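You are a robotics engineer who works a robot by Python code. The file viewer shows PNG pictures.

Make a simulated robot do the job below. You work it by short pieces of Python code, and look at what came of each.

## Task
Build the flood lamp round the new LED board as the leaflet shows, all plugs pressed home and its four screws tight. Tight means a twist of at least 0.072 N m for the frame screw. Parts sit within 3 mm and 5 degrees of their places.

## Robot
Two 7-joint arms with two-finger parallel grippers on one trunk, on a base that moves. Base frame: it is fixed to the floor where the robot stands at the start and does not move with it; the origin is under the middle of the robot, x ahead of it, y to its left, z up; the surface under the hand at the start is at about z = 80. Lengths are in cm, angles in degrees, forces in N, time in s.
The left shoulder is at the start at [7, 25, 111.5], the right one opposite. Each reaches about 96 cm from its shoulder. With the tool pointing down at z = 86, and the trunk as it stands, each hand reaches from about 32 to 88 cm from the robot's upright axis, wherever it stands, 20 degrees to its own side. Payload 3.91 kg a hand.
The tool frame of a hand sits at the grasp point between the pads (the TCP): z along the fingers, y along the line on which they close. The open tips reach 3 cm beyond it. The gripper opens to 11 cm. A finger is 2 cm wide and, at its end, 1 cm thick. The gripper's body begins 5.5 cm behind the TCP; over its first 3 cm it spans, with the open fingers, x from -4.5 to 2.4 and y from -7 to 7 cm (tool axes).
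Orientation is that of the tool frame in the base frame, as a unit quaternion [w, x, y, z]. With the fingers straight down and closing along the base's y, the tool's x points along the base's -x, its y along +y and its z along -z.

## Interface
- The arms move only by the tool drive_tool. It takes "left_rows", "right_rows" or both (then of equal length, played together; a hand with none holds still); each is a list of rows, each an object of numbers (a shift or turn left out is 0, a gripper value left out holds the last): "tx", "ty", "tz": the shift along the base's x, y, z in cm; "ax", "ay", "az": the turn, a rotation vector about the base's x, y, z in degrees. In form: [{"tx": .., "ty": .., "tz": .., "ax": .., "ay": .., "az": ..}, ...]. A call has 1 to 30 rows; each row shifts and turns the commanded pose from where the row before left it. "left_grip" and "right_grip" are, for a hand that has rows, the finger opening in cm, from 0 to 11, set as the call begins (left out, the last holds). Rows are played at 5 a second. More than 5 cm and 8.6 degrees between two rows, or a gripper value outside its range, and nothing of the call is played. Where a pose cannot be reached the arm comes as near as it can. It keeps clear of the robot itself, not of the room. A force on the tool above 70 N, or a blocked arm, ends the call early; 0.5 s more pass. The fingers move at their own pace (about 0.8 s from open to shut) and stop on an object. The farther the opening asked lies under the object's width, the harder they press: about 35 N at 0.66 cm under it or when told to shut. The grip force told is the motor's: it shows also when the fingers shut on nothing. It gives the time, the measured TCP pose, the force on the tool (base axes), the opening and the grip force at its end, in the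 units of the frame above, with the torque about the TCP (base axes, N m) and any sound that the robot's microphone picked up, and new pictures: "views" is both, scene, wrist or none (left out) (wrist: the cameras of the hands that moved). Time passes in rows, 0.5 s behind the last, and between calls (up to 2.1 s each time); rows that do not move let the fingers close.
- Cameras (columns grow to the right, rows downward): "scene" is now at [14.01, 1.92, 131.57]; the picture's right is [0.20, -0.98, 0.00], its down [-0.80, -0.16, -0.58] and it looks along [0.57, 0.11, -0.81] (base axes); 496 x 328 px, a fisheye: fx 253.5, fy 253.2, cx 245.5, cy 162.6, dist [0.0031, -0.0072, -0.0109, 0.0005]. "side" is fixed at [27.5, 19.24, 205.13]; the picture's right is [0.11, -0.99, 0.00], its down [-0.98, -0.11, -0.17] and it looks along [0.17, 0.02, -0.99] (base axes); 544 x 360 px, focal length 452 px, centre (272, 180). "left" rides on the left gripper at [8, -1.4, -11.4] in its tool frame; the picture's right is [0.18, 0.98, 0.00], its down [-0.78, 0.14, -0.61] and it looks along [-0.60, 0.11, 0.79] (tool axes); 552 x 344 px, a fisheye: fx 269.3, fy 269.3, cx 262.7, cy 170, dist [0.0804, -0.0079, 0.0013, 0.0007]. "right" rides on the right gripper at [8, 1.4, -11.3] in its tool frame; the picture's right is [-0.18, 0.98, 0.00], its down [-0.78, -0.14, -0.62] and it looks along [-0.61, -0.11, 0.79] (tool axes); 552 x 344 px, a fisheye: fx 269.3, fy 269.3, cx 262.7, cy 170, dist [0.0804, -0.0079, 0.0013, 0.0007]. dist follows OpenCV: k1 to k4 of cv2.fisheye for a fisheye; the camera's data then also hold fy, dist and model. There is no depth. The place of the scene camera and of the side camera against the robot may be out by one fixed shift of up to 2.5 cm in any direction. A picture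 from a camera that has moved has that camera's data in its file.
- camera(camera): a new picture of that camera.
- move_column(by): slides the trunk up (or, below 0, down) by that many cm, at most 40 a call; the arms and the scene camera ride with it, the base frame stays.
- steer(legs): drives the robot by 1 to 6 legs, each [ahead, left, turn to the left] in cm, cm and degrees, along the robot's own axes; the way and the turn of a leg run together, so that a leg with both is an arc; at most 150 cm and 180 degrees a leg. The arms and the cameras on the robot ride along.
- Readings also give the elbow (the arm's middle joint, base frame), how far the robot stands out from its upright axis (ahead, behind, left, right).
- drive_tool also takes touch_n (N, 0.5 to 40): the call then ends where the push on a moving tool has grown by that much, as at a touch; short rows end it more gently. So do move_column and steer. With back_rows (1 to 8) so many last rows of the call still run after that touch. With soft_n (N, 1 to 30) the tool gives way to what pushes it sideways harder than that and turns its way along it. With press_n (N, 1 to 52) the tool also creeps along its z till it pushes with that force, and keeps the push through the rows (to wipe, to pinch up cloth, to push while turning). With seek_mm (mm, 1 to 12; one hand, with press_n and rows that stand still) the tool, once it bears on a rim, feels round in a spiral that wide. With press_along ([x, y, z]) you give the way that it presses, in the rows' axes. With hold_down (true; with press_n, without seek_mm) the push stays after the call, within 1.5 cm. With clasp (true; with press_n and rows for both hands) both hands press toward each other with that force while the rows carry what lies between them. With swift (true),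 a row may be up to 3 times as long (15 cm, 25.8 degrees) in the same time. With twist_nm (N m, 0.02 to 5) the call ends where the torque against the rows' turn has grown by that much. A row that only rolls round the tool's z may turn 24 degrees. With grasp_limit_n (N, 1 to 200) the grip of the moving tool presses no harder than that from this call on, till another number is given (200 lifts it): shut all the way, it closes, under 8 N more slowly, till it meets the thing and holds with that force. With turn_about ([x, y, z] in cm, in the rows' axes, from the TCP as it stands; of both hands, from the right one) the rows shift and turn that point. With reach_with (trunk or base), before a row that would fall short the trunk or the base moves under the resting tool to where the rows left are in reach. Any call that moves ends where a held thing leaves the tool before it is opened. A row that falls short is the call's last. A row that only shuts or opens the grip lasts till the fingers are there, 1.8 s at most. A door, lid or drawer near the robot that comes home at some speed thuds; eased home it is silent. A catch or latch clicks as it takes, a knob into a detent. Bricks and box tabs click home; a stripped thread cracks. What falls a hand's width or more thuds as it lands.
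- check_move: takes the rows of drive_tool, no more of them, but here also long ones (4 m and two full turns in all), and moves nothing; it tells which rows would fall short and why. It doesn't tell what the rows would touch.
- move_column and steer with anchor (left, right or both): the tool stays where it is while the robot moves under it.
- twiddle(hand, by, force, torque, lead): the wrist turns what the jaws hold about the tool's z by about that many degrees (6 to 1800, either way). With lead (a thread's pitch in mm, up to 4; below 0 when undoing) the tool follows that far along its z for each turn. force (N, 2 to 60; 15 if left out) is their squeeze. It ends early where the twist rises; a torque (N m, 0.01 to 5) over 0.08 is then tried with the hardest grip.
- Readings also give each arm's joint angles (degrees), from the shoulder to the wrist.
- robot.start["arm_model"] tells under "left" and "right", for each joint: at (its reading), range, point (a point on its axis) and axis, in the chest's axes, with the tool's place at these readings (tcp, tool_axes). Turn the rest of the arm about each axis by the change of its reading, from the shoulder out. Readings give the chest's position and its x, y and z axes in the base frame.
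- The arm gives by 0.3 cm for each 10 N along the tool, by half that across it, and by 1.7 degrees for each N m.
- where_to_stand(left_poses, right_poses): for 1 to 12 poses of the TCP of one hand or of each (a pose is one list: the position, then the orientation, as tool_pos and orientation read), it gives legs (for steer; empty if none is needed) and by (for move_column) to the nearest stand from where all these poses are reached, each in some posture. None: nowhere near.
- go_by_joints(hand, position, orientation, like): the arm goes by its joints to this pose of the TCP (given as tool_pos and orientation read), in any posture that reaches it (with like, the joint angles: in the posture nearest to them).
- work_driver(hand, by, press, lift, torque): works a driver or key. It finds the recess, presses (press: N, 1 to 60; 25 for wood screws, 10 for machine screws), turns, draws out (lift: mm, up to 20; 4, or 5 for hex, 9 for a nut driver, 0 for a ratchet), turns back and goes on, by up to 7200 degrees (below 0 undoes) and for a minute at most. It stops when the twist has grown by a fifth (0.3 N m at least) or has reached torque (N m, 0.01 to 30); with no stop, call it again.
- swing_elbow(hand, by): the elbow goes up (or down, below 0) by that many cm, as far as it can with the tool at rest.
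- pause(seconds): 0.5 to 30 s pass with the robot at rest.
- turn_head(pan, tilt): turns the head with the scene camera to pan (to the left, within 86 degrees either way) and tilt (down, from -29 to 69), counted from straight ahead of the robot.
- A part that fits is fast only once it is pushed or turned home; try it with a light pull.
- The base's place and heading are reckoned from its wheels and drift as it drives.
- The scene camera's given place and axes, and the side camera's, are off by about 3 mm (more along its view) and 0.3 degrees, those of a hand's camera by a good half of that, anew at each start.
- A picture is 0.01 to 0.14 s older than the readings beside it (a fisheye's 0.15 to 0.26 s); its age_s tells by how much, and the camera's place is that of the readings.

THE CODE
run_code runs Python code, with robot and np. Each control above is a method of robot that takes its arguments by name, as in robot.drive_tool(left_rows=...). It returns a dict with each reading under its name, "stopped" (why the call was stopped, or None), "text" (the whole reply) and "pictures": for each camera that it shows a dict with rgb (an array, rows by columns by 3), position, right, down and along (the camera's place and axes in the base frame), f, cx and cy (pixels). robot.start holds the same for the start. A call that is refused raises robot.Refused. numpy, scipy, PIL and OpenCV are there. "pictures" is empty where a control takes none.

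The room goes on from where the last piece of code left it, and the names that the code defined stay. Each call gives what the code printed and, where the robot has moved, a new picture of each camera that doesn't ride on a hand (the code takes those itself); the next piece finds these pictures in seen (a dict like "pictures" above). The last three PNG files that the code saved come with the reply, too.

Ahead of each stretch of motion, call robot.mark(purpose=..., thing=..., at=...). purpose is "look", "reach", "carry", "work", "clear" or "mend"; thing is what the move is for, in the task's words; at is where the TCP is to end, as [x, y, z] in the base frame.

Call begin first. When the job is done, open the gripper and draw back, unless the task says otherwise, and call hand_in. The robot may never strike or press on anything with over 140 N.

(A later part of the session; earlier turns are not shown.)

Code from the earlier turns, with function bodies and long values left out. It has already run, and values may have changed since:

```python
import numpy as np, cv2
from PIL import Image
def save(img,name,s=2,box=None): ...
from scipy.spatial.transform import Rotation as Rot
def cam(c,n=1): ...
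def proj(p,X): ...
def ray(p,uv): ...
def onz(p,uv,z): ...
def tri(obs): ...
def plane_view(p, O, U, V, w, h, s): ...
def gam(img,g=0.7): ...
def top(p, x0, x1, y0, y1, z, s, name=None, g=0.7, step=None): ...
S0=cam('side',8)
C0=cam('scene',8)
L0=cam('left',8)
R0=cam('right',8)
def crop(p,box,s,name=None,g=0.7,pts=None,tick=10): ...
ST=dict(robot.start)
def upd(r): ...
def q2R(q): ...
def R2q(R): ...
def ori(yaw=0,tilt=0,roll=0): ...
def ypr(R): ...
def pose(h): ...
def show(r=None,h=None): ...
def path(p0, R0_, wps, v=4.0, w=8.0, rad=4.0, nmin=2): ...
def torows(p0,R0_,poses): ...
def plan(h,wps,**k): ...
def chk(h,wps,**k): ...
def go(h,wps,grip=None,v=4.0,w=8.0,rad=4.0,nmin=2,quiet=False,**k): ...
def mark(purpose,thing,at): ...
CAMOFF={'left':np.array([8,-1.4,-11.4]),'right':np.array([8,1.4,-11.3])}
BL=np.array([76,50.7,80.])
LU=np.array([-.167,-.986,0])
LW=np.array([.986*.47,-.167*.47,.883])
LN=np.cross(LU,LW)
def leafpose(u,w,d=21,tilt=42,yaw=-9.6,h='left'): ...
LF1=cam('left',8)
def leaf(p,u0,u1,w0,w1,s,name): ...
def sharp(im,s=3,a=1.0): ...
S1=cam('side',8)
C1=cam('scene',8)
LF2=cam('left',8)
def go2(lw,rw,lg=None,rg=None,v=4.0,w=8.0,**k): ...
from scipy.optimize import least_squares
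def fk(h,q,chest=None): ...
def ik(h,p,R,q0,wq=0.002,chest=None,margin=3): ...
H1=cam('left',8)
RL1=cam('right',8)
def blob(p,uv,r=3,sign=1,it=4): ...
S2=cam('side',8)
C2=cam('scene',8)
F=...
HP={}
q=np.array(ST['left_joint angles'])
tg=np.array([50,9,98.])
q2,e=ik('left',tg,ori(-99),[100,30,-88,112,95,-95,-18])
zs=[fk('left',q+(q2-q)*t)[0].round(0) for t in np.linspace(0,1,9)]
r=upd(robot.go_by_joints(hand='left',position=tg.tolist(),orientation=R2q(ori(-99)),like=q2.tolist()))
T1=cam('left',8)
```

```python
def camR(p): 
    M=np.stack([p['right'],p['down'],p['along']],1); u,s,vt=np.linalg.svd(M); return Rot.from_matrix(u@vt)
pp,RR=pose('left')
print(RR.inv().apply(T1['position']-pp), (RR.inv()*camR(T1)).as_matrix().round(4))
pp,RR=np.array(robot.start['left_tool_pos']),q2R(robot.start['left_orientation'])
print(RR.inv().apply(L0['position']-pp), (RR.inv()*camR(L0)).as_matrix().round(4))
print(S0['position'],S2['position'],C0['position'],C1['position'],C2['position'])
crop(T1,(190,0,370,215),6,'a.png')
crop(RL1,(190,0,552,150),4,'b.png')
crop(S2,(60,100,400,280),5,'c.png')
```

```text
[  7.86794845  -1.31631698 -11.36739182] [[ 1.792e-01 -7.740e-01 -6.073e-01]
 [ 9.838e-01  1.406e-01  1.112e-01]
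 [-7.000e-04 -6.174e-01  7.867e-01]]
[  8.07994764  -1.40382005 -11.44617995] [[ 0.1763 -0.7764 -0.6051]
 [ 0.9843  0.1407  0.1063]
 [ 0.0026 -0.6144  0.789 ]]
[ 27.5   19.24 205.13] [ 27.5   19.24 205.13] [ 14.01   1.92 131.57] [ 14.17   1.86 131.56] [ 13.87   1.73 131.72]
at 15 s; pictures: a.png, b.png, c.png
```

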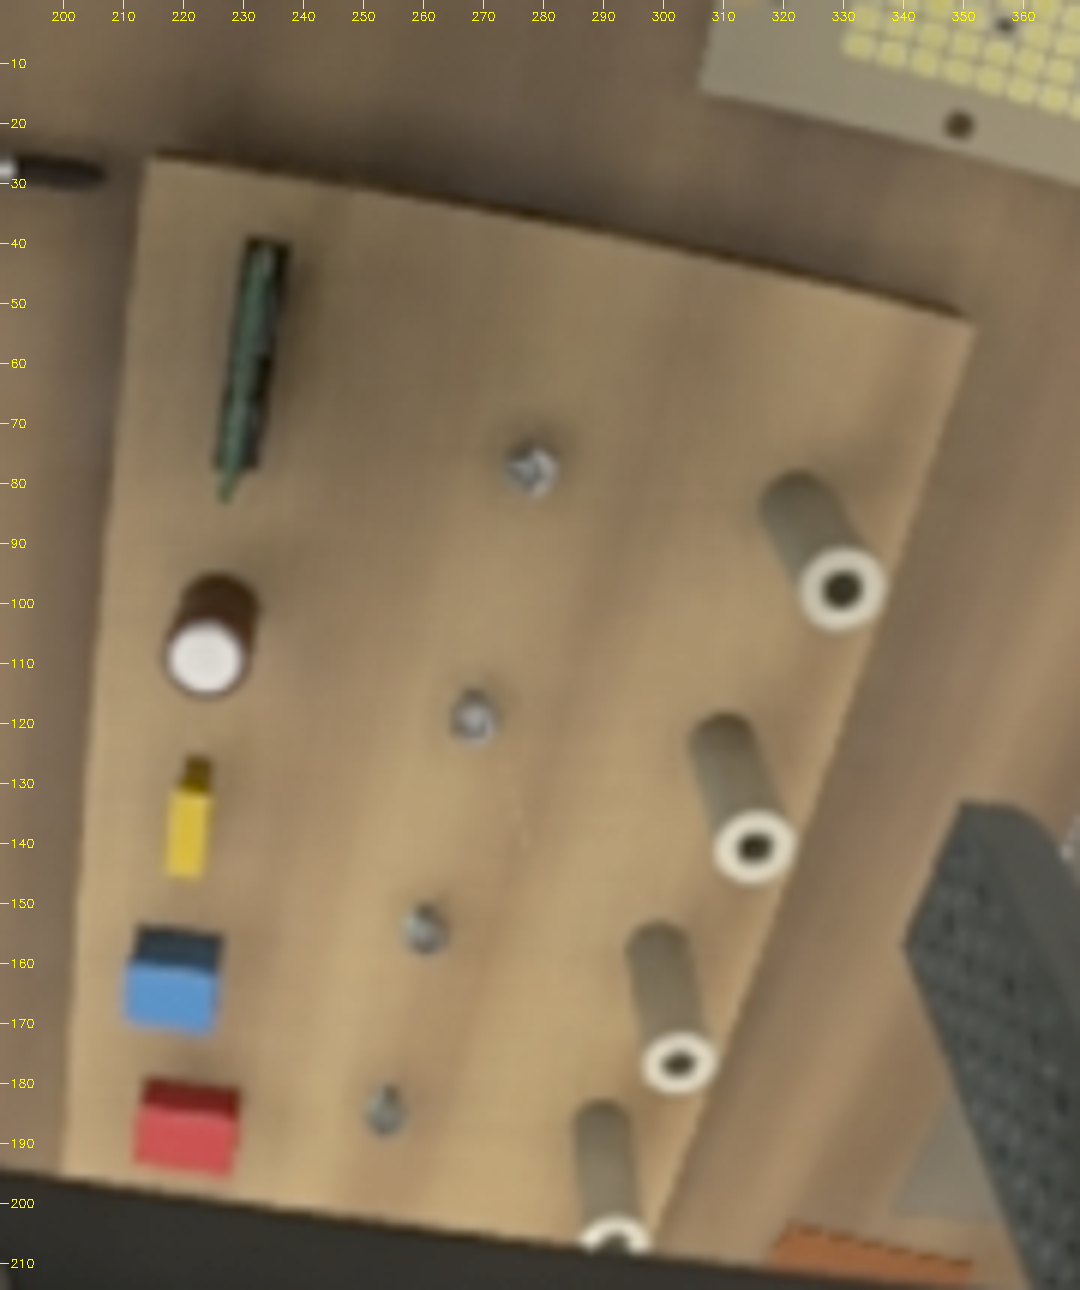

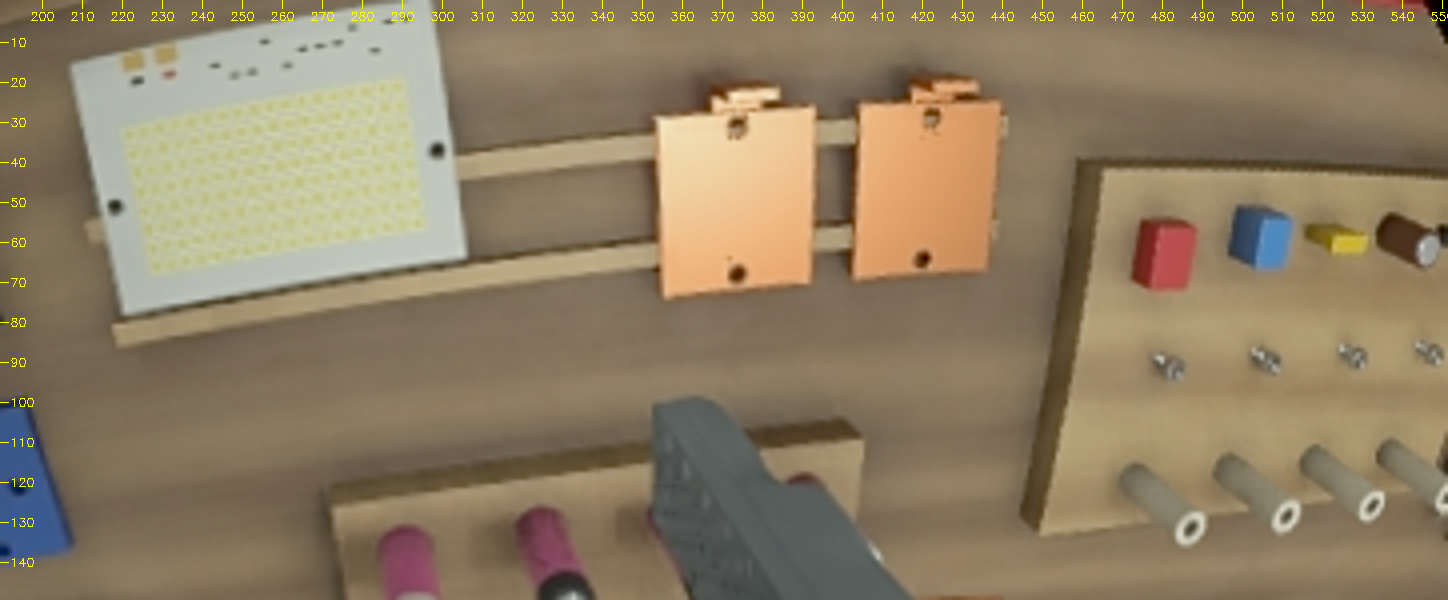

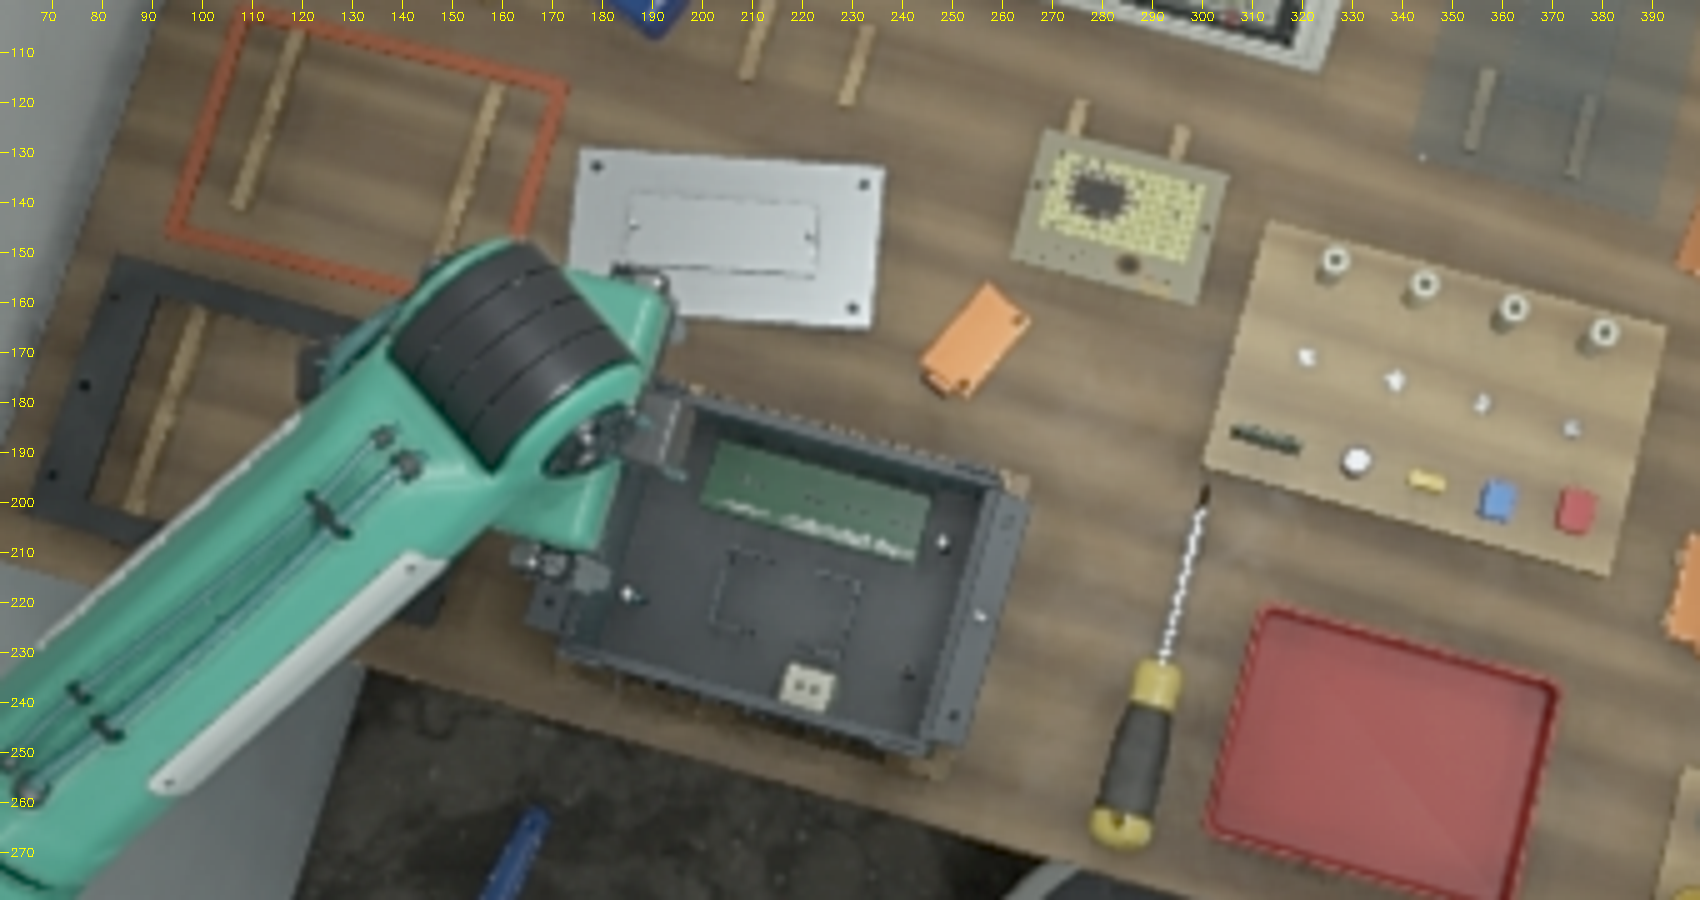

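```python
PICS={'L0':(L0,'left'),'H1':(H1,'left'),'T1':(T1,'left'),'LF1':(LF1,'left'),'LF2':(LF2,'left'),'R0':(R0,'right'),'RL1':(RL1,'right'),'S1':(S1,'side'),'S2':(S2,'side'),'C2':(C2,'scene')}
OBS={}
def add(pt,pic,uv,sign=0,r=3):
    uv=np.array(uv,float)
    if sign: 
        u2=blob(PICS[pic][0],uv,r,sign)
        if np.linalg.norm(u2-uv)>1.8: print('far',pt,pic,uv,u2.round(1)); return
        uv=u2
    OBS.setdefault(pt,{})[pic]=uv
for k,(a,b) in F.items():
    r=2 if k[:3] in('blu','red','car') else 3
    if k=='holeRF': add(k,'H1',(258.2,201))
    else: add(k,'H1',a[:2],a[2],r)
    add(k,'L0',b[:2],b[2],r)
add('holeRN','H1',(182.6,190.2)); add('holeRN','S2',(250.3,242.5),-1,2); add('holeRN','C2',(143.5,204.5),-1,2)
add('pinR','L0',(136.3,32),1); add('pinR','S2',(255.5,222.6),1,2); add('pinR','C2',(155,181.5),1,2)
add('studRF','S2',(248,208),1,2); add('studLN','S2',(185,218.3),1,2)
add('holeRF','C2',(168.3,164),-1,2); add('holeLN','C2',(76,171.3),-1,2)
add('red1','S2',(219.6,236.7)); add('red2','S2',(222.4,237.5))
for k,h,l,s,r in [('plRN',(345,113.2),(200,115.6),(230,161.2),None),('plRF',(392,114.5),(200,146),(232.4,136.5),(477.5,37.5)),('plLF',(414.3,5.8),(270.5,153.5),(179,132.8),(542,36)),('plLN',None,(276,124.2),None,None)]:
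    if h: add(k,'H1',h,-1)
    add(k,'L0',l,-1)
    if s: add(k,'S2',s,-1,2)
    if r: add(k,'R0',r,-1)
for i,(t,rl,s,r0,l0) in enumerate([((329.8,97.8),None,(326.7,151.6),(316,37),(75,129.5)),((315.3,140.7),(532.3,125.5),(344.5,156.5),(274,37),(56.3,125)),((302.5,176.8),(511,128.3),(362.5,161.2),(232,38),(37.7,119.5)),(None,(487,131.3),(380.5,166.2),(191,40.7),(20,114.5))]):
    k='sp%d'%i
    for pic,uv in (('T1',t),('RL1',rl),('S2',s),('R0',r0)):
        if uv: add(k,pic,uv,-1,3 if pic in('T1','R0') else 2)
add('cap','T1',(223.7,109),1,7); add('cap','S2',(331,191.8),1,3); add('cap','RL1',(546.3,62.3)); add('cap','L0',(61.3,79.3),1,4)
add('bh1','T1',(349.3,20.3),-1); add('bh1','R0',(361,41),-1); add('bh1','S2',(300.7,145),-1,2)
add('bh2','R0',(423.7,46),-1); add('bh2','S2',(267.2,136.5),-1,2)
# camera model with corrections
CAL={c:np.zeros(7) for c in('left','right','side','scene')}
def corr(p,c,d=None,e=None):
    d=CAL[c] if d is None else d
    R=camR(p); q=dict(p)
    pos=p['position']+R.apply(d[:3]); R=R*Rot.from_rotvec(np.radians(d[3:6]))
    if e is not None: pos=pos+e[:3]; R=Rot.from_rotvec(np.radians(e[3:6]))*R
    M=R.as_matrix(); q.update(position=pos,right=M[:,0],down=M[:,1],along=M[:,2])
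    q['f']=p['f']*(1+d[6]); q['fy']=p.get('fy',p['f'])*(1+d[6]); return q
PE={}; PTS={}
def ba(sp=0.03,sr=0.05,sf=1e-4,spx=0.25,verbose=True):
    cams=['left','right','side','scene']; pics=[k for k in PICS if any(k in o for o in OBS.values())]; pts=[k for k in OBS if len(OBS[k])>=2]
    X0=np.array([tri([(corr(*PICS[a]),uv) for a,uv in OBS[k].items()])[0] for k in pts])
    idx={a:[i for i,k in enumerate(pts) if a in OBS[k]] for a in pics}
    uvs={a:np.array([OBS[pts[i]][a] for i in idx[a]]).reshape(-1,2) for a in pics}
    nc=7*4; npi=6*len(pics)
    def f(x,det=False):
        D=x[:nc].reshape(4,7); E=x[nc:nc+npi].reshape(-1,6); X=x[nc+npi:].reshape(-1,3); out=[]; dd={}
        for j,a in enumerate(pics):
            p,c=PICS[a]; q=corr(p,c,D[cams.index(c)],E[j]); e=proj(q,X[idx[a]])-uvs[a]; dd[a]=e
            e=e.ravel()/spx; out.append(np.sign(e)*np.sqrt(2*(np.sqrt(1+(e/1.5)**2)-1))*1.5)
            s=1 if c!='side' else .01
            out.append(E[j]/(s*np.array([sp]*3+[sr]*3)))
        for j,c in enumerate(cams):
            out.append(D[j]/np.array([.2 if j<2 else 1.5]*3+[.2 if j<2 else .35]*3+[sf]))
        return dd if det else np.concatenate(out)
    s=least_squares(f,np.r_[np.array([CAL[c] for c in cams]).ravel(),np.zeros(npi),X0.ravel()],x_scale='jac',max_nfev=30)
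    x=s.x; cov=np.linalg.pinv(s.jac.T@s.jac); sd=np.sqrt(np.diag(cov))
    for j,c in enumerate(cams):
        CAL[c]=x[7*j:7*j+7]
        if verbose: print(c,CAL[c].round(3),'sd',sd[7*j:7*j+7].round(2))
    dd=f(x,True)
    for j,a in enumerate(pics):
        PE[a]=x[nc+6*j:nc+6*j+6]
        if verbose: print(a,len(dd[a]),'rms',np.sqrt((dd[a]**2).mean()).round(2),PE[a].round(2),[(pts[i],e.round(1).tolist()) for i,e in zip(idx[a],dd[a]) if np.abs(e).max()>.8])
    for k,X in zip(pts,x[nc+npi:].reshape(-1,3)): PTS[k]=X
    print('cost',round(2*s.cost,1),'dof',len(s.fun)-len(x))
def CP(a): return corr(*PICS[a],e=PE.get(a))
ba()
for k,X in PTS.items(): print(k,X.round(2))
```

```text
far bh2 S2 [267.2 136.5] [265.3 136.3]
left [ 0.197 -0.073 -0.145 -0.054  0.289 -0.083 -0.   ] sd [0.06 0.12 0.13 0.11 0.09 0.1  0.  ]
right [ 0.113  0.107  0.149 -0.016 -0.041 -0.052  0.   ] sd [0.11 0.13 0.14 0.16 0.14 0.09 0.  ]
side [ 0.071  0.972 -0.332  0.127  0.045 -0.227  0.   ] sd [0.52 0.54 0.24 0.25 0.24 0.09 0.  ]
scene [0.452 0.916 0.223 0.016 0.123 0.032 0.   ] sd [0.27 0.33 0.37 0.33 0.29 0.22 0.  ]
L0 19 rms 0.1 [-0.    0.   -0.   -0.    0.01 -0.01] []
H1 18 rms 0.07 [ 0.03 -0.01  0.02 -0.03 -0.05  0.06] []
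T1 5 rms 0.08 [-0.03  0.   -0.01  0.01  0.04 -0.03] []
R0 7 rms 0.06 [-0.    0.01  0.    0.02  0.01  0.03] []
RL1 4 rms 0.11 [ 0.01 -0.01 -0.   -0.02 -0.01 -0.02] []
S2 15 rms 0.12 [-0. -0.  0. -0. -0.  0.] []
C2 4 rms 0.09 [-0. -0. -0. -0. -0. -0.] []
cost 34.6 dof 69
holeLN [33.35 46.49 87.92]
holeLF [43.67 44.86 87.86]
holeRF [40.24 23.29 87.91]
pinL [38.5  45.64 88.8 ]
studLN [34.42 42.94 85.54]
studLF [41.55 41.8  85.46]
studRN [32.06 27.95 85.61]
studRF [39.18 26.78 85.54]
card1 [41.6  38.35 82.16]
card2 [41.47 37.31 82.03]
blue1 [40.24 29.68 81.98]
blue2 [40.11 28.86 81.98]
red1 [30.65 33.21 85.91]
red2 [30.52 32.44 85.93]
holeRN [29.94 24.92 87.93]
pinR [35.12 24.09 88.97]
plRN [52.05 33.66 80.96]
plRF [59.31 33.95 80.85]
plLF [58.63 49.21 80.84]
sp0 [56.87  7.36 85.38]
sp1 [56.09  2.44 85.4 ]
sp2 [55.32 -2.49 85.4 ]
sp3 [54.54 -7.44 85.38]
cap [46.39  4.94 83.59]
bh1 [59.03 14.31 80.86]
at 15 s; pictures: none, as the robot has not moved
```

```python
def gray(im): return cv2.cvtColor(im,cv2.COLOR_RGB2GRAY).astype(np.float32)
def match_plane(ref,oth,X,U,V,half=1.5,srch=1.0,s=20,blur=None):
    # returns uv in oth of the point that is X in ref
    A=gray(plane_view(ref,X-half*U-half*V,U,V,2*half,2*half,s)); hh=half+srch
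    B=gray(plane_view(oth,X-hh*U-hh*V,U,V,2*hh,2*hh,s))
    if blur: A=cv2.GaussianBlur(A,(0,0),blur)
    m=cv2.matchTemplate(B,A,cv2.TM_CCOEFF_NORMED); i,j=np.unravel_index(m.argmax(),m.shape)
    if not(0<i<m.shape[0]-1 and 0<j<m.shape[1]-1): return None,0
    di=(m[i-1,j]-m[i+1,j])/(2*(m[i-1,j]-2*m[i,j]+m[i+1,j])); dj=(m[i,j-1]-m[i,j+1])/(2*(m[i,j-1]-2*m[i,j]+m[i,j+1]))
    o=(B.shape[0]-A.shape[0])/2
    return proj(oth,X+(j+dj-o)/s*U+(i+di-o)/s*V),m[i,j]
def inside(p,X,m=6,half=1.6):
    uv=proj(p,np.array([X+a*half*LU+b*half*LW for a in(-1,1) for b in(-1,1)])); h,w=p['rgb'].shape[:2]
    return (uv>2).all() and (uv[:,0]<w-3).all() and (uv[:,1]<h-3).all()
def leaf_matches(thr=.9):
  for k in [k for k in OBS if k.startswith('lf')]: del OBS[k]
  n=0
  for u in np.arange(3,41,4.1):
    for w in np.arange(3,27,4.3):
        X=BL+u*LU+w*LW
        best={}
        for ref in ('LF1','LF2'):
            if not inside(CP(ref),X): continue
            o={ref:proj(CP(ref),X)}
            if o[ref][1]>190: continue
            for a in ('LF1','LF2','H1','T1','R0'):
                if a==ref or not inside(CP(a),X): continue
                uv,sc=match_plane(CP(ref),CP(a),X,LU,-LW,blur=None if a[:2]=='LF' else 1.5)
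                if sc>thr: o[a]=uv
            if len(o)>len(best): best=o
        if len(best)>=2: OBS['lf%d'%n]=best; n+=1
  print(n,{a:sum(a in o for k,o in OBS.items() if k.startswith('lf')) for a in PICS})
leaf_matches(.88); ba(verbose=False)
Xs=np.array([PTS[k] for k in OBS if k.startswith('lf')]); c=Xs.mean(0); nrm=np.linalg.svd(Xs-c)[2][2]; nrm*=np.sign(nrm@LN); print(nrm,LN,(c-BL)@LN,((Xs-c)@nrm).std())
LN=nrm; BL=BL-((BL-c)@LN)*LN; LU=np.cross([0,0,1.],LN); LU/=np.linalg.norm(LU); LW=np.cross(LN,LU); print(LU,LW,BL)
leaf_matches(.92); ba()
for k,X in PTS.items():
    if not k.startswith('lf'): print(k,X.round(2))
```

```text
41 {'L0': 0, 'H1': 24, 'T1': 3, 'LF1': 15, 'LF2': 31, 'R0': 26, 'RL1': 0, 'S1': 0, 'S2': 0, 'C2': 0}
cost 389.8 dof 144
[-0.84193733  0.13811138  0.52160021] [-0.870638    0.147461    0.47003995] -0.020876726374604953 0.8718743931711072
[-0.16187646 -0.98681103  0.        ] [ 0.51472084 -0.08443479  0.85319003] [75.23774856 50.82503971 80.4722329 ]
42 {'L0': 0, 'H1': 24, 'T1': 3, 'LF1': 16, 'LF2': 29, 'R0': 27, 'RL1': 0, 'S1': 0, 'S2': 0, 'C2': 0}
left [ 0.197 -0.102 -0.186 -0.063  0.312 -0.142  0.   ] sd [0.04 0.08 0.06 0.07 0.06 0.05 0.  ]
right [ 0.139  0.205  0.122  0.059  0.05  -0.109 -0.   ] sd [0.08 0.1  0.09 0.13 0.09 0.07 0.  ]
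side [ 0.079  0.933 -0.319  0.111  0.015 -0.318  0.   ] sd [0.49 0.53 0.18 0.25 0.22 0.08 0.  ]
scene [ 0.402  0.888  0.217  0.016  0.131 -0.025  0.   ] sd [0.26 0.32 0.35 0.33 0.29 0.21 0.  ]
L0 19 rms 0.11 [-0.    0.01  0.    0.03 -0.   -0.01] []
H1 42 rms 0.1 [ 0.02 -0.02  0.03 -0.02 -0.06  0.01] []
T1 8 rms 0.09 [-0.02  0.01 -0.02  0.02  0.04 -0.01] []
LF1 16 rms 0.06 [-0.01 -0.01 -0.02  0.02  0.02 -0.01] []
LF2 29 rms 0.48 [ 0.01 -0.    0.01 -0.07 -0.02  0.01] [('lf12', [3.6, 0.3])]
R0 34 rms 0.16 [-0.01  0.02  0.01  0.04  0.02  0.05] [('lf12', [-1.1, 0.2])]
RL1 4 rms 0.1 [ 0.01 -0.02 -0.01 -0.04 -0.01 -0.04] []
S2 15 rms 0.12 [-0. -0.  0. -0. -0.  0.] []
C2 4 rms 0.09 [-0. -0. -0. -0. -0. -0.] []
cost 116.1 dof 141
holeLN [33.32 46.52 87.92]
holeLF [43.66 44.89 87.86]
holeRF [40.23 23.33 87.94]
pinL [38.48 45.67 88.79]
studLN [34.4  42.97 85.54]
studLF [41.54 41.83 85.47]
studRN [32.05 27.98 85.63]
studRF [39.17 26.82 85.58]
card1 [41.58 38.39 82.18]
card2 [41.45 37.34 82.05]
blue1 [40.22 29.72 82.01]
blue2 [40.1  28.9  82.01]
red1 [30.63 33.23 85.92]
red2 [30.51 32.47 85.94]
holeRN [29.93 24.95 87.95]
pinR [35.11 24.12 89.  ]
plRN [52.02 33.71 81.02]
plRF [59.25 34.03 80.98]
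plLF [58.53 49.25 81.01]
sp0 [56.88  7.45 85.43]
sp1 [56.11  2.52 85.45]
sp2 [55.34 -2.41 85.44]
sp3 [54.57 -7.37 85.43]
cap [46.4   5.01 83.64]
bh1 [59.   14.39 80.98]
at 15 s; pictures: none, as the robot has not moved
```

```python
del OBS['lf12']; ba(verbose=False)
MOUNTLOG={'left':[],'right':[]}
def logm(h,p,pos,R): MOUNTLOG[h].append((R.inv().apply(p['position']-np.array(pos)),R.inv()*camR(p)))
logm('left',L0,robot.start['left_tool_pos'],q2R(robot.start['left_orientation']))
logm('left',LF1,[78.21,37.46,104.56],ori(-9.53,42.12,-.14)); logm('left',LF2,[72.48,31.27,96.05],ori(-9.92,41.88,.23)); logm('left',H1,[40.12,41.17,102.88],ori(-98.76,-.07,-.09)); logm('left',T1,*pose('left'))
logm('right',R0,robot.start['right_tool_pos'],q2R(robot.start['right_orientation'])); logm('right',RL1,[36.63,-36.14,102.94],ori(-8.72,.01,-.11)); 
def mount(h):
    L=MOUNTLOG[h]; t=np.mean([a for a,b in L],0); n=len(L); t=(t*n+CAMOFF[h]*7)/(n+7)
    return t,Rot.concatenate([b for a,b in L]).mean()
for h in MOUNTLOG: print(h,[a.round(2) for a,b in MOUNTLOG[h]],mount(h)[0].round(3),mount(h)[1].as_matrix().round(4))
def toolof(h,p):
    t,Rm=mount(h); R=camR(p)*Rm.inv(); return p['position']-R.apply(t),R
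def intool(h,p):
    # corrected camera expressed in the tool frame
    q=corr(p,h); tp,R=toolof(h,p); q=dict(q); Ri=R.inv()
    q.update(position=Ri.apply(q['position']-tp),right=Ri.apply(q['right']),down=Ri.apply(q['down']),along=Ri.apply(q['along'])); return q
qt=intool('left',T1); qr=intool('right',R0); print(qt['position'],qr['position'])
sl=[blob(T1,uv,3,-1) for uv in[(115,203),(184.3,213.7),(353,233.5),(407.7,237.3)]]
sr=[blob(R0,uv,3,-1) for uv in[(108.5,234),(163.3,230),(336.5,210.3),(408.7,199)]]
for a,b in zip(sl,sr): print(tri([(qt,a),(qr,b)]))
for a in sl:
    d=ray(qt,a); print((qt['position']+d*(2.4-qt['position'][0])/d[0]).round(2), (qt['position']+d*(1.5-qt['position'][0])/d[0]).round(2))
def gridimg(im,s,x0,y0,sx=1,sy=1,step=1):
    im=im.copy()
    for c in np.arange(0,im.shape[1],s*step):
        cv2.putText(im,'%g'%(x0+sx*c/s),(int(c)-6,14),0,.45,(255,255,0),1)
        for r in np.arange(0,im.shape[0],s*step): cv2.circle(im,(int(c),int(r)),1,(0,255,255),-1)
    for r in np.arange(0,im.shape[0],s*step): cv2.putText(im,'%g'%(y0+sy*r/s),(2,int(r)+4),0,.45,(255,255,0),1)
    return im
im=plane_view(qt,[1,-9,-6],[0,1,0],[0,0,1],18,10,85); Image.fromarray(gridimg(gam(im,.6),85,-9,-6)).save('a.png')
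HC=np.mean([PTS[k] for k in('holeLN','holeLF','holeRF','holeRN')],0); HY=-9.0
HA=np.array([np.cos(np.radians(HY)),np.sin(np.radians(HY)),0]); HB=np.array([-HA[1],HA[0],0]); EZ=np.array([0,0,1.])
def H(a,b,z): return np.array([HC[0],HC[1],z])+a*HA+b*HB
def toH(X): d=np.asarray(X)-HC; return np.stack([d@HA,d@HB,np.asarray(X)[...,2]],-1)
def htop(p,a0,a1,b0,b1,z,s,name=None,g=.7):
    im=gridimg(gam(plane_view(p,H(a1,b1,z),-HB,-HA,b1-b0,a1-a0,s),g),s,b1,a1,-1,-1)
    if name: Image.fromarray(im).save(name)
    return im
htop(CP('H1'),-9,9,-13,13,88.0,60,'b.png'); htop(CP('L0'),-9,9,-13,13,88.0,60,'c.png')
print(HC)
```

```text
cost 62.7 dof 138
left [array([  8.08,  -1.4 , -11.45]), array([  7.86,  -1.37, -11.38]), array([  7.92,  -1.35, -11.4 ]), array([  7.89,  -1.52, -11.47]), array([  7.87,  -1.32, -11.37])] [  7.968  -1.397 -11.405] [[ 1.776e-01 -7.759e-01 -6.053e-01]
 [ 9.841e-01  1.402e-01  1.090e-01]
 [ 3.000e-04 -6.150e-01  7.885e-01]]
right [array([  8.08,   1.36, -11.24]), array([  7.81,   1.51, -11.24])] [  7.988   1.408 -11.287] [[-1.789e-01 -7.752e-01 -6.059e-01]
 [ 9.839e-01 -1.415e-01 -1.095e-01]
 [-9.000e-04 -6.157e-01  7.880e-01]]
[  8.17764355  -1.24272541 -11.49257708] [  7.78554946   1.50712671 -11.3005724 ]
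(array([ 2.41335198, -4.4562365 , -6.46986206]), [array([-0. ,  0.1]), array([-0. , -0.1])])
(array([ 2.47814193, -2.37596649, -6.52651273]), [array([-0.,  0.]), array([-0., -0.])])
(array([ 2.68399728,  2.4683465 , -6.71055835]), [array([-0. ,  0.3]), array([-0. , -0.3])])
(array([ 2.7788353 ,  4.35424411, -6.79656366]), [array([-0. ,  0.3]), array([-0.1, -0.4])])
[ 2.4  -4.46 -6.45] [ 1.5  -4.97 -5.67]
[ 2.4  -2.39 -6.46] [ 1.5  -2.57 -5.67]
[ 2.4   2.66 -6.45] [ 1.5   3.27 -5.67]
[ 2.4   4.76 -6.45] [ 1.5   5.69 -5.67]
[36.7845661  34.91747535 87.9232141 ]
at 15 s; pictures: a.png, b.png, c.png
```

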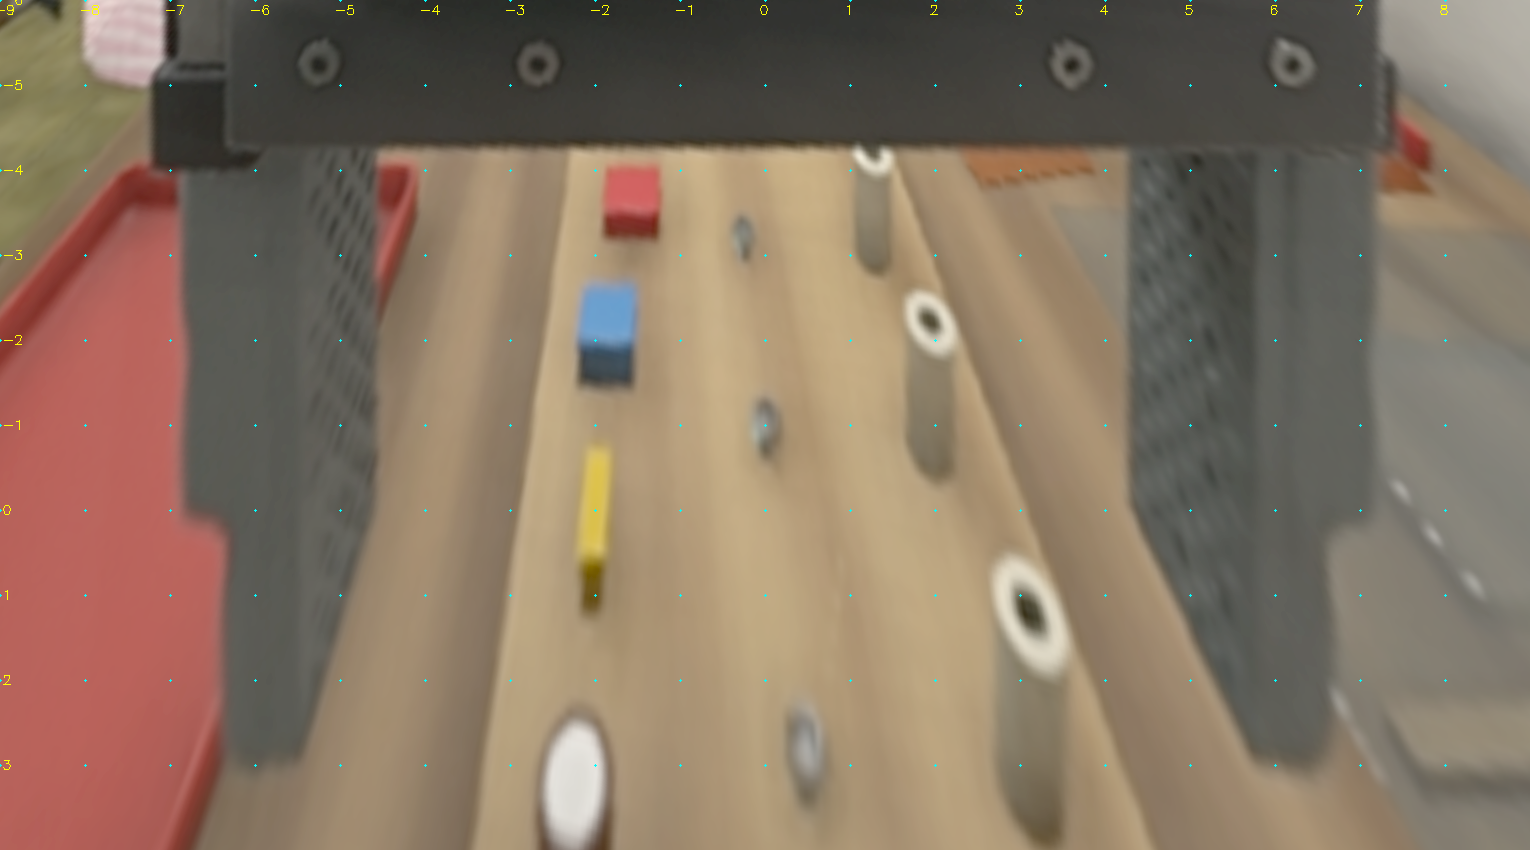

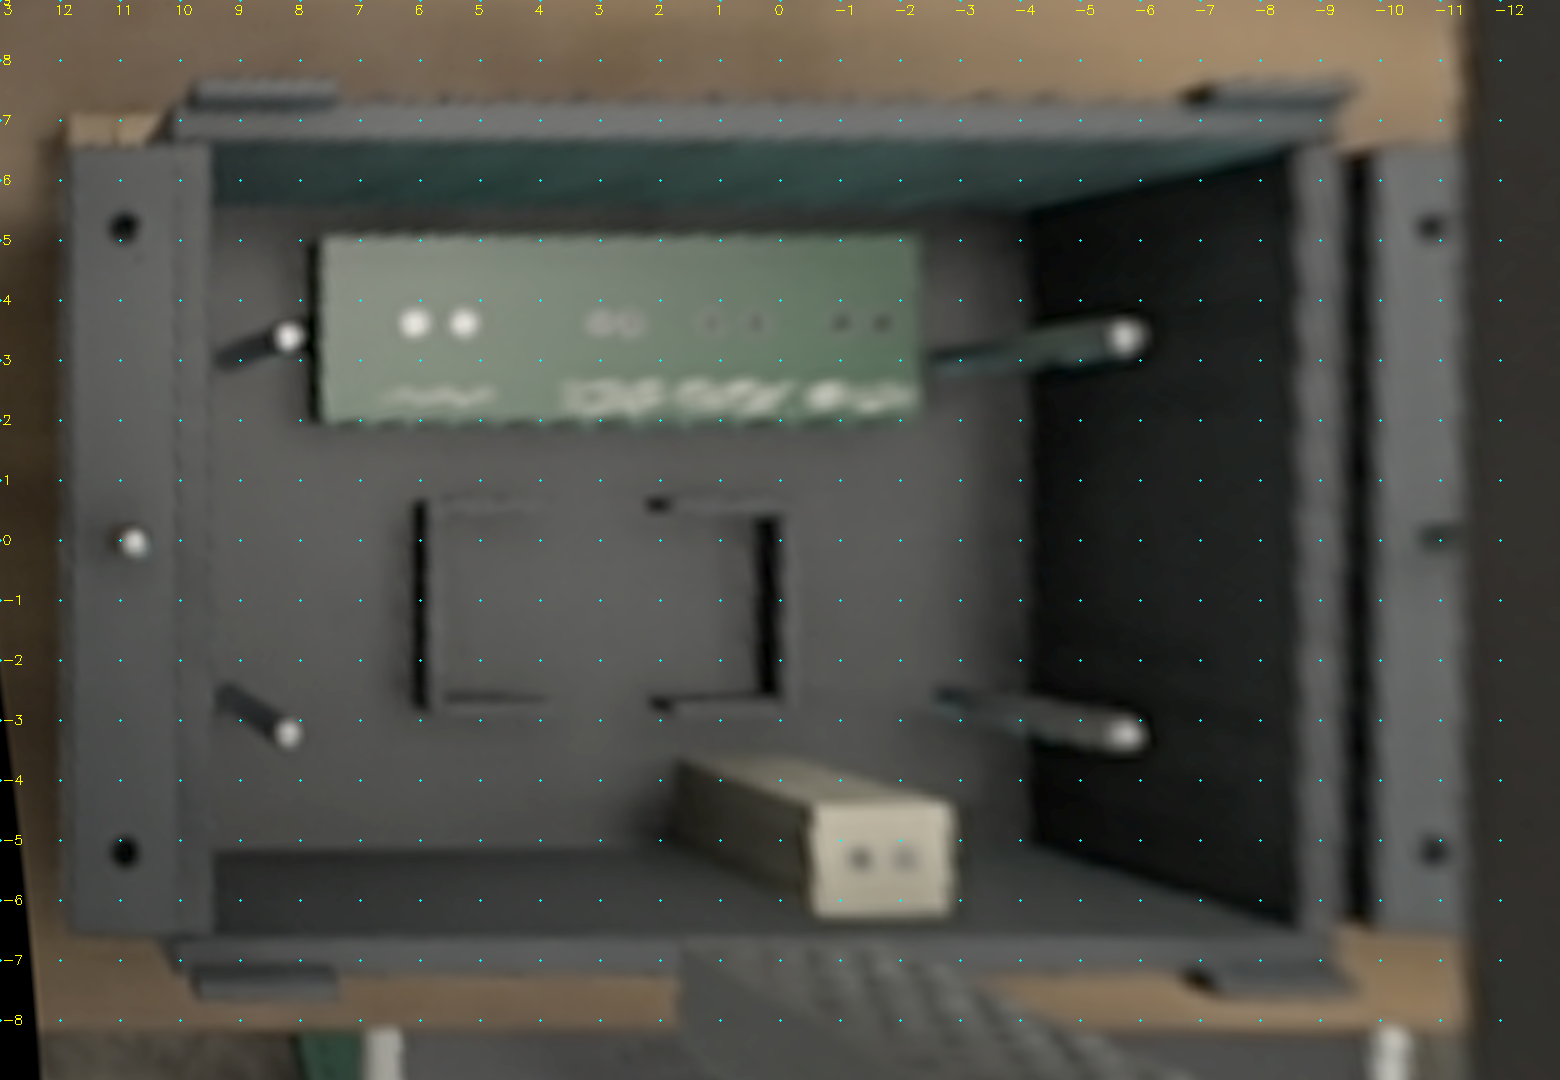

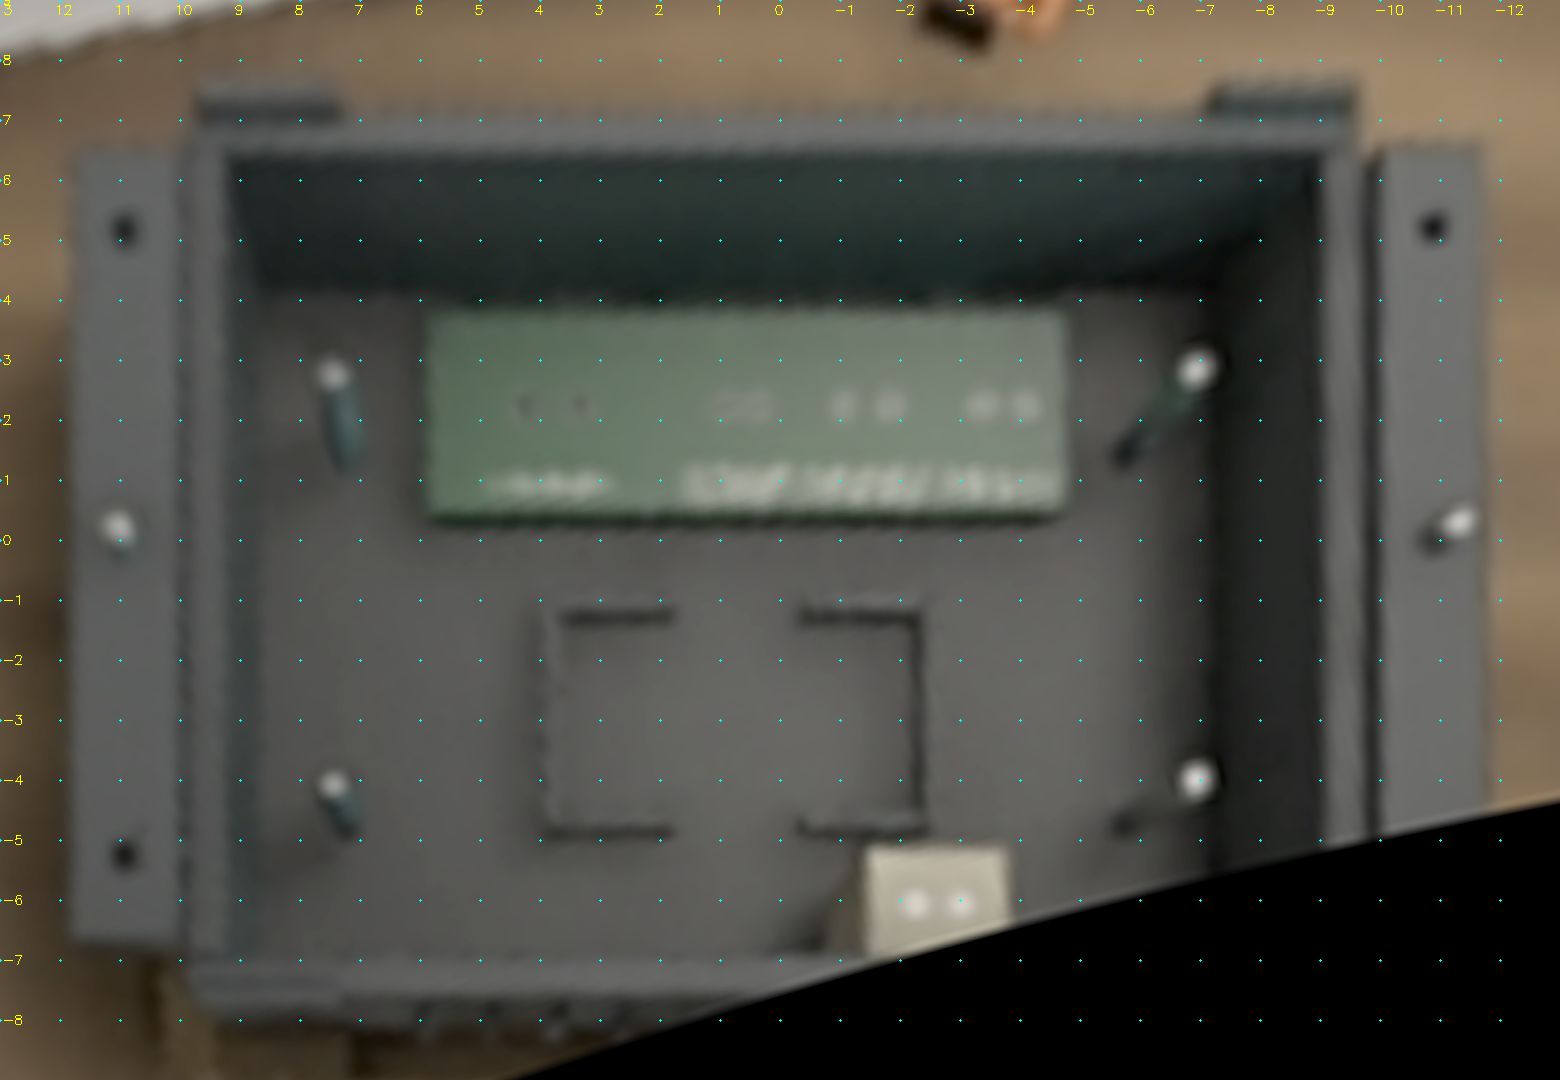

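```python
GS={'left':(T1,np.array(sl)),'right':(R0,np.array(sr))}
GP=np.array([2.4,-6.45,4.6,2.5])
def gres(D,g):
    out=[]
    X=np.array([[g[0],y,g[1]] for y in(-g[2],-g[3],g[3],g[2])])
    for j,h in enumerate(('left','right')):
        p,uv=GS[h]; tp,R=GT[h]
        out.append((proj(corr(p,h,D[j]),tp+R.apply(X))-uv).ravel())
    return np.concatenate(out)
def ba(sp=0.03,sr=0.05,sf=1e-4,spx=0.18,sg=.4,verbose=True,only=None):
    global GP,GT
    GT={h:toolof(h,GS[h][0]) for h in GS}
    cams=['left','right','side','scene']; pts=[k for k in OBS if len(OBS[k])>=2]; pics=[a for a in PICS if any(a in OBS[k] for k in pts)]
    X0=np.array([tri([(corr(*PICS[a]),uv) for a,uv in OBS[k].items()])[0] for k in pts])
    idx={a:[i for i,k in enumerate(pts) if a in OBS[k]] for a in pics}
    uvs={a:np.array([OBS[pts[i]][a] for i in idx[a]]).reshape(-1,2) for a in pics}
    nc=7*4+4; npi=6*len(pics)
    def f(x,det=False):
        D=x[:28].reshape(4,7); E=x[nc:nc+npi].reshape(-1,6); X=x[nc+npi:].reshape(-1,3); out=[]; dd={}
        for j,a in enumerate(pics):
            p,c=PICS[a]; q=corr(p,c,D[cams.index(c)],E[j]); e=proj(q,X[idx[a]])-uvs[a]; dd[a]=e
            e=e.ravel()/spx; out.append(np.sign(e)*np.sqrt(2*(np.sqrt(1+(e/1.5)**2)-1))*1.5)
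            s=1 if c!='side' else .01
            out.append(E[j]/(s*np.array([sp]*3+[sr]*3)))
        for j,c in enumerate(cams):
            out.append(D[j]/np.array([.2 if j<2 else 1.5]*3+[.2 if j<2 else .35]*3+[sf]))
        out.append(gres(D,x[28:32])/sg)
        return dd if det else np.concatenate(out)
    s=least_squares(f,np.r_[np.array([CAL[c] for c in cams]).ravel(),GP,np.zeros(npi),X0.ravel()],x_scale='jac',max_nfev=15)
    x=s.x; cov=np.linalg.pinv(s.jac.T@s.jac); sd=np.sqrt(np.diag(cov)); GP=x[28:32]
    for j,c in enumerate(cams):
        CAL[c]=x[7*j:7*j+7]
        if verbose: print(c,CAL[c].round(3),'sd',sd[7*j:7*j+7].round(3))
    dd=f(x,True)
    for j,a in enumerate(pics):
        PE[a]=x[nc+6*j:nc+6*j+6]
        if verbose: print(a,len(dd[a]),'rms',np.sqrt((dd[a]**2).mean()).round(2),PE[a].round(2),[(pts[i],e.round(1).tolist()) for i,e in zip(idx[a],dd[a]) if np.abs(e).max()>.8])
    for k,X in zip(pts,x[nc+npi:].reshape(-1,3)): PTS[k]=X
    print('cost',round(2*s.cost,1),'dof',len(s.fun)-len(x),'GP',GP.round(2),gres(x[:28].reshape(4,7),GP).round(1))
ba(sg=100,verbose=False); ba(); ba(sf=.01)
```

```text
cost 94.9 dof 150 GP [ 2.52 -6.6   4.45  2.44] [-2.2  0.2 -3.   0.1 -4.3  0.2 -4.2  0.3 -3.2 -0.3 -3.3 -0.1 -2.1 -0.3
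 -1.4 -0.5]
left [ 0.119  0.005 -0.207  0.002  0.312 -0.095 -0.   ] sd [0.026 0.059 0.049 0.053 0.052 0.038 0.   ]
right [ 0.034  0.228 -0.048  0.022 -0.033 -0.123  0.   ] sd [0.028 0.063 0.052 0.093 0.056 0.046 0.   ]
side [-0.047  0.869 -0.467  0.065  0.098 -0.251 -0.   ] sd [0.424 0.466 0.132 0.215 0.193 0.057 0.   ]
scene [0.416 0.931 0.102 0.071 0.142 0.06  0.   ] sd [0.225 0.305 0.285 0.326 0.259 0.173 0.   ]
L0 19 rms 0.11 [-0.02  0.02  0.01  0.04  0.02 -0.03] []
H1 42 rms 0.09 [ 0.04 -0.03  0.03 -0.04 -0.07  0.05] []
T1 8 rms 0.08 [-0.02  0.01 -0.01  0.01  0.02 -0.02] []
LF1 15 rms 0.03 [-0.01 -0.   -0.02  0.02  0.02 -0.02] []
LF2 28 rms 0.06 [-0.   -0.01  0.01 -0.09 -0.01 -0.01] []
R0 33 rms 0.09 [ 0.    0.05 -0.    0.08  0.01  0.06] []
RL1 4 rms 0.09 [ 0.01 -0.03 -0.02 -0.07  0.   -0.05] []
S2 15 rms 0.12 [-0. -0.  0. -0. -0.  0.] []
C2 4 rms 0.08 [-0. -0. -0. -0. -0. -0.] []
cost 104.1 dof 150 GP [ 2.66 -6.81  4.35  2.38] [-0.1  0.   0.2 -0.  -0.  -0.  -0.2 -0.  -0.1  0.  -0.1  0.1  0.1  0.
 -0.  -0.1]
left [ 0.141 -0.01  -0.176 -0.003  0.304 -0.106 -0.001] sd [0.031 0.063 0.063 0.054 0.052 0.039 0.001]
right [-0.002  0.21  -0.048  0.006  0.054 -0.121  0.002] sd [0.041 0.067 0.065 0.094 0.108 0.046 0.002]
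side [-0.061  0.919 -0.483  0.091  0.101 -0.268  0.   ] sd [0.428 0.47  0.934 0.217 0.195 0.059 0.008]
scene [ 0.453  0.925 -0.041  0.062  0.113  0.043  0.002] sd [0.265 0.308 0.558 0.326 0.288 0.178 0.008]
L0 19 rms 0.11 [-0.02  0.02  0.    0.04  0.01 -0.03] []
H1 42 rms 0.1 [ 0.04 -0.03  0.03 -0.03 -0.06  0.04] []
T1 8 rms 0.07 [-0.02  0.01 -0.01  0.01  0.03 -0.02] []
LF1 15 rms 0.03 [-0.01 -0.   -0.02  0.02  0.02 -0.01] []
LF2 28 rms 0.06 [ 0.   -0.01  0.01 -0.09 -0.01 -0.  ] []
R0 33 rms 0.09 [-0.01  0.04  0.01  0.08  0.01  0.06] []
RL1 4 rms 0.09 [ 0.01 -0.03 -0.01 -0.07 -0.   -0.05] []
S2 15 rms 0.12 [-0. -0.  0. -0. -0.  0.] []
C2 4 rms 0.08 [-0. -0. -0. -0. -0. -0.] []
cost 102.4 dof 150 GP [ 2.75 -6.86  4.28  2.34] [-0.1  0.   0.1 -0.   0.  -0.  -0.2 -0.  -0.1  0.1  0.   0.2  0.1 -0.
 -0.1 -0.1]
at 15 s; pictures: none, as the robot has not moved
```

```python
ba(verbose=False)
HC=np.mean([PTS[k] for k in('holeLN','holeLF','holeRF','holeRN')],0)
d=PTS['holeLN']+PTS['holeLF']-PTS['holeRN']-PTS['holeRF']; HY=-np.degrees(np.arctan2(d[0],d[1])); print(HC,HY)
HA=np.array([np.cos(np.radians(HY)),np.sin(np.radians(HY)),0]); HB=np.array([-HA[1],HA[0],0])
for k,X in PTS.items():
    if not k.startswith('lf'): print(k,X.round(2),toH(X).round(2))
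def views(ps,a0,a1,b0,b1,z,s,name,g=.7,horiz=False):
    ims=[htop(p,a0,a1,b0,b1,z,s,g=g) for p in ps]
    Image.fromarray(np.concatenate(ims,1 if horiz else 0)).save(name)
views([CP(a) for a in('T1','L0','RL1','S2')],11,17,-43,-21,83.2,60,'a.png')
views([CP(a) for a in('T1','L0','RL1','S2')],11,17,-43,-21,81.6,60,'b.png')
```

```text
cost 104.1 dof 150 GP [ 2.66 -6.81  4.35  2.38] [-0.1  0.   0.2 -0.  -0.  -0.  -0.2 -0.  -0.1  0.  -0.1  0.1  0.1  0.
 -0.  -0.1]
[36.75286699 34.88137296 88.05119938] -8.992142012071504
holeLN [33.3  46.46 88.08] [-5.22 10.9  88.08]
holeLF [43.61 44.84 88.02] [ 5.22 10.91 88.02]
holeRF [40.19 23.3  88.04] [  5.21 -10.9   88.04]
pinL [38.44 45.61 88.97] [-1.000e-02  1.086e+01  8.897e+01]
studLN [34.38 42.92 85.7 ] [-3.6   7.57 85.7 ]
studLF [41.5  41.78 85.62] [ 3.61  7.56 85.62]
studRN [32.02 27.95 85.74] [-3.59 -7.59 85.74]
studRF [39.13 26.78 85.67] [ 3.61 -7.63 85.67]
card1 [41.54 38.34 82.31] [ 4.19  4.17 82.31]
card2 [41.41 37.3  82.18] [ 4.22  3.12 82.18]
blue1 [40.19 29.68 82.12] [ 4.2  -4.6  82.12]
blue2 [40.06 28.86 82.12] [ 4.21 -5.43 82.12]
red1 [30.61 33.2  86.04] [-5.8  -2.62 86.04]
red2 [30.48 32.44 86.07] [-5.81 -3.4  86.07]
holeRN [29.9  24.93 88.05] [ -5.21 -10.9   88.05]
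pinR [35.07 24.09 89.1 ] [ 3.000e-02 -1.092e+01  8.910e+01]
plRN [51.98 33.65 81.1 ] [15.24  1.16 81.1 ]
plRF [59.21 33.97 81.05] [22.32  2.61 81.05]
plLF [58.5  49.18 81.09] [19.25 17.53 81.09]
sp0 [56.83  7.37 85.48] [ 24.13 -24.04  85.48]
sp1 [56.06  2.43 85.47] [ 24.14 -29.04  85.47]
sp2 [55.29 -2.52 85.46] [ 24.15 -34.04  85.46]
sp3 [54.51 -7.48 85.48] [ 24.16 -39.07  85.48]
cap [46.34  4.93 83.66] [ 14.15 -28.08  83.66]
bh1 [58.97 14.32 81.01] [ 25.15 -16.83  81.01]
at 15 s; pictures: a.png, b.png
```

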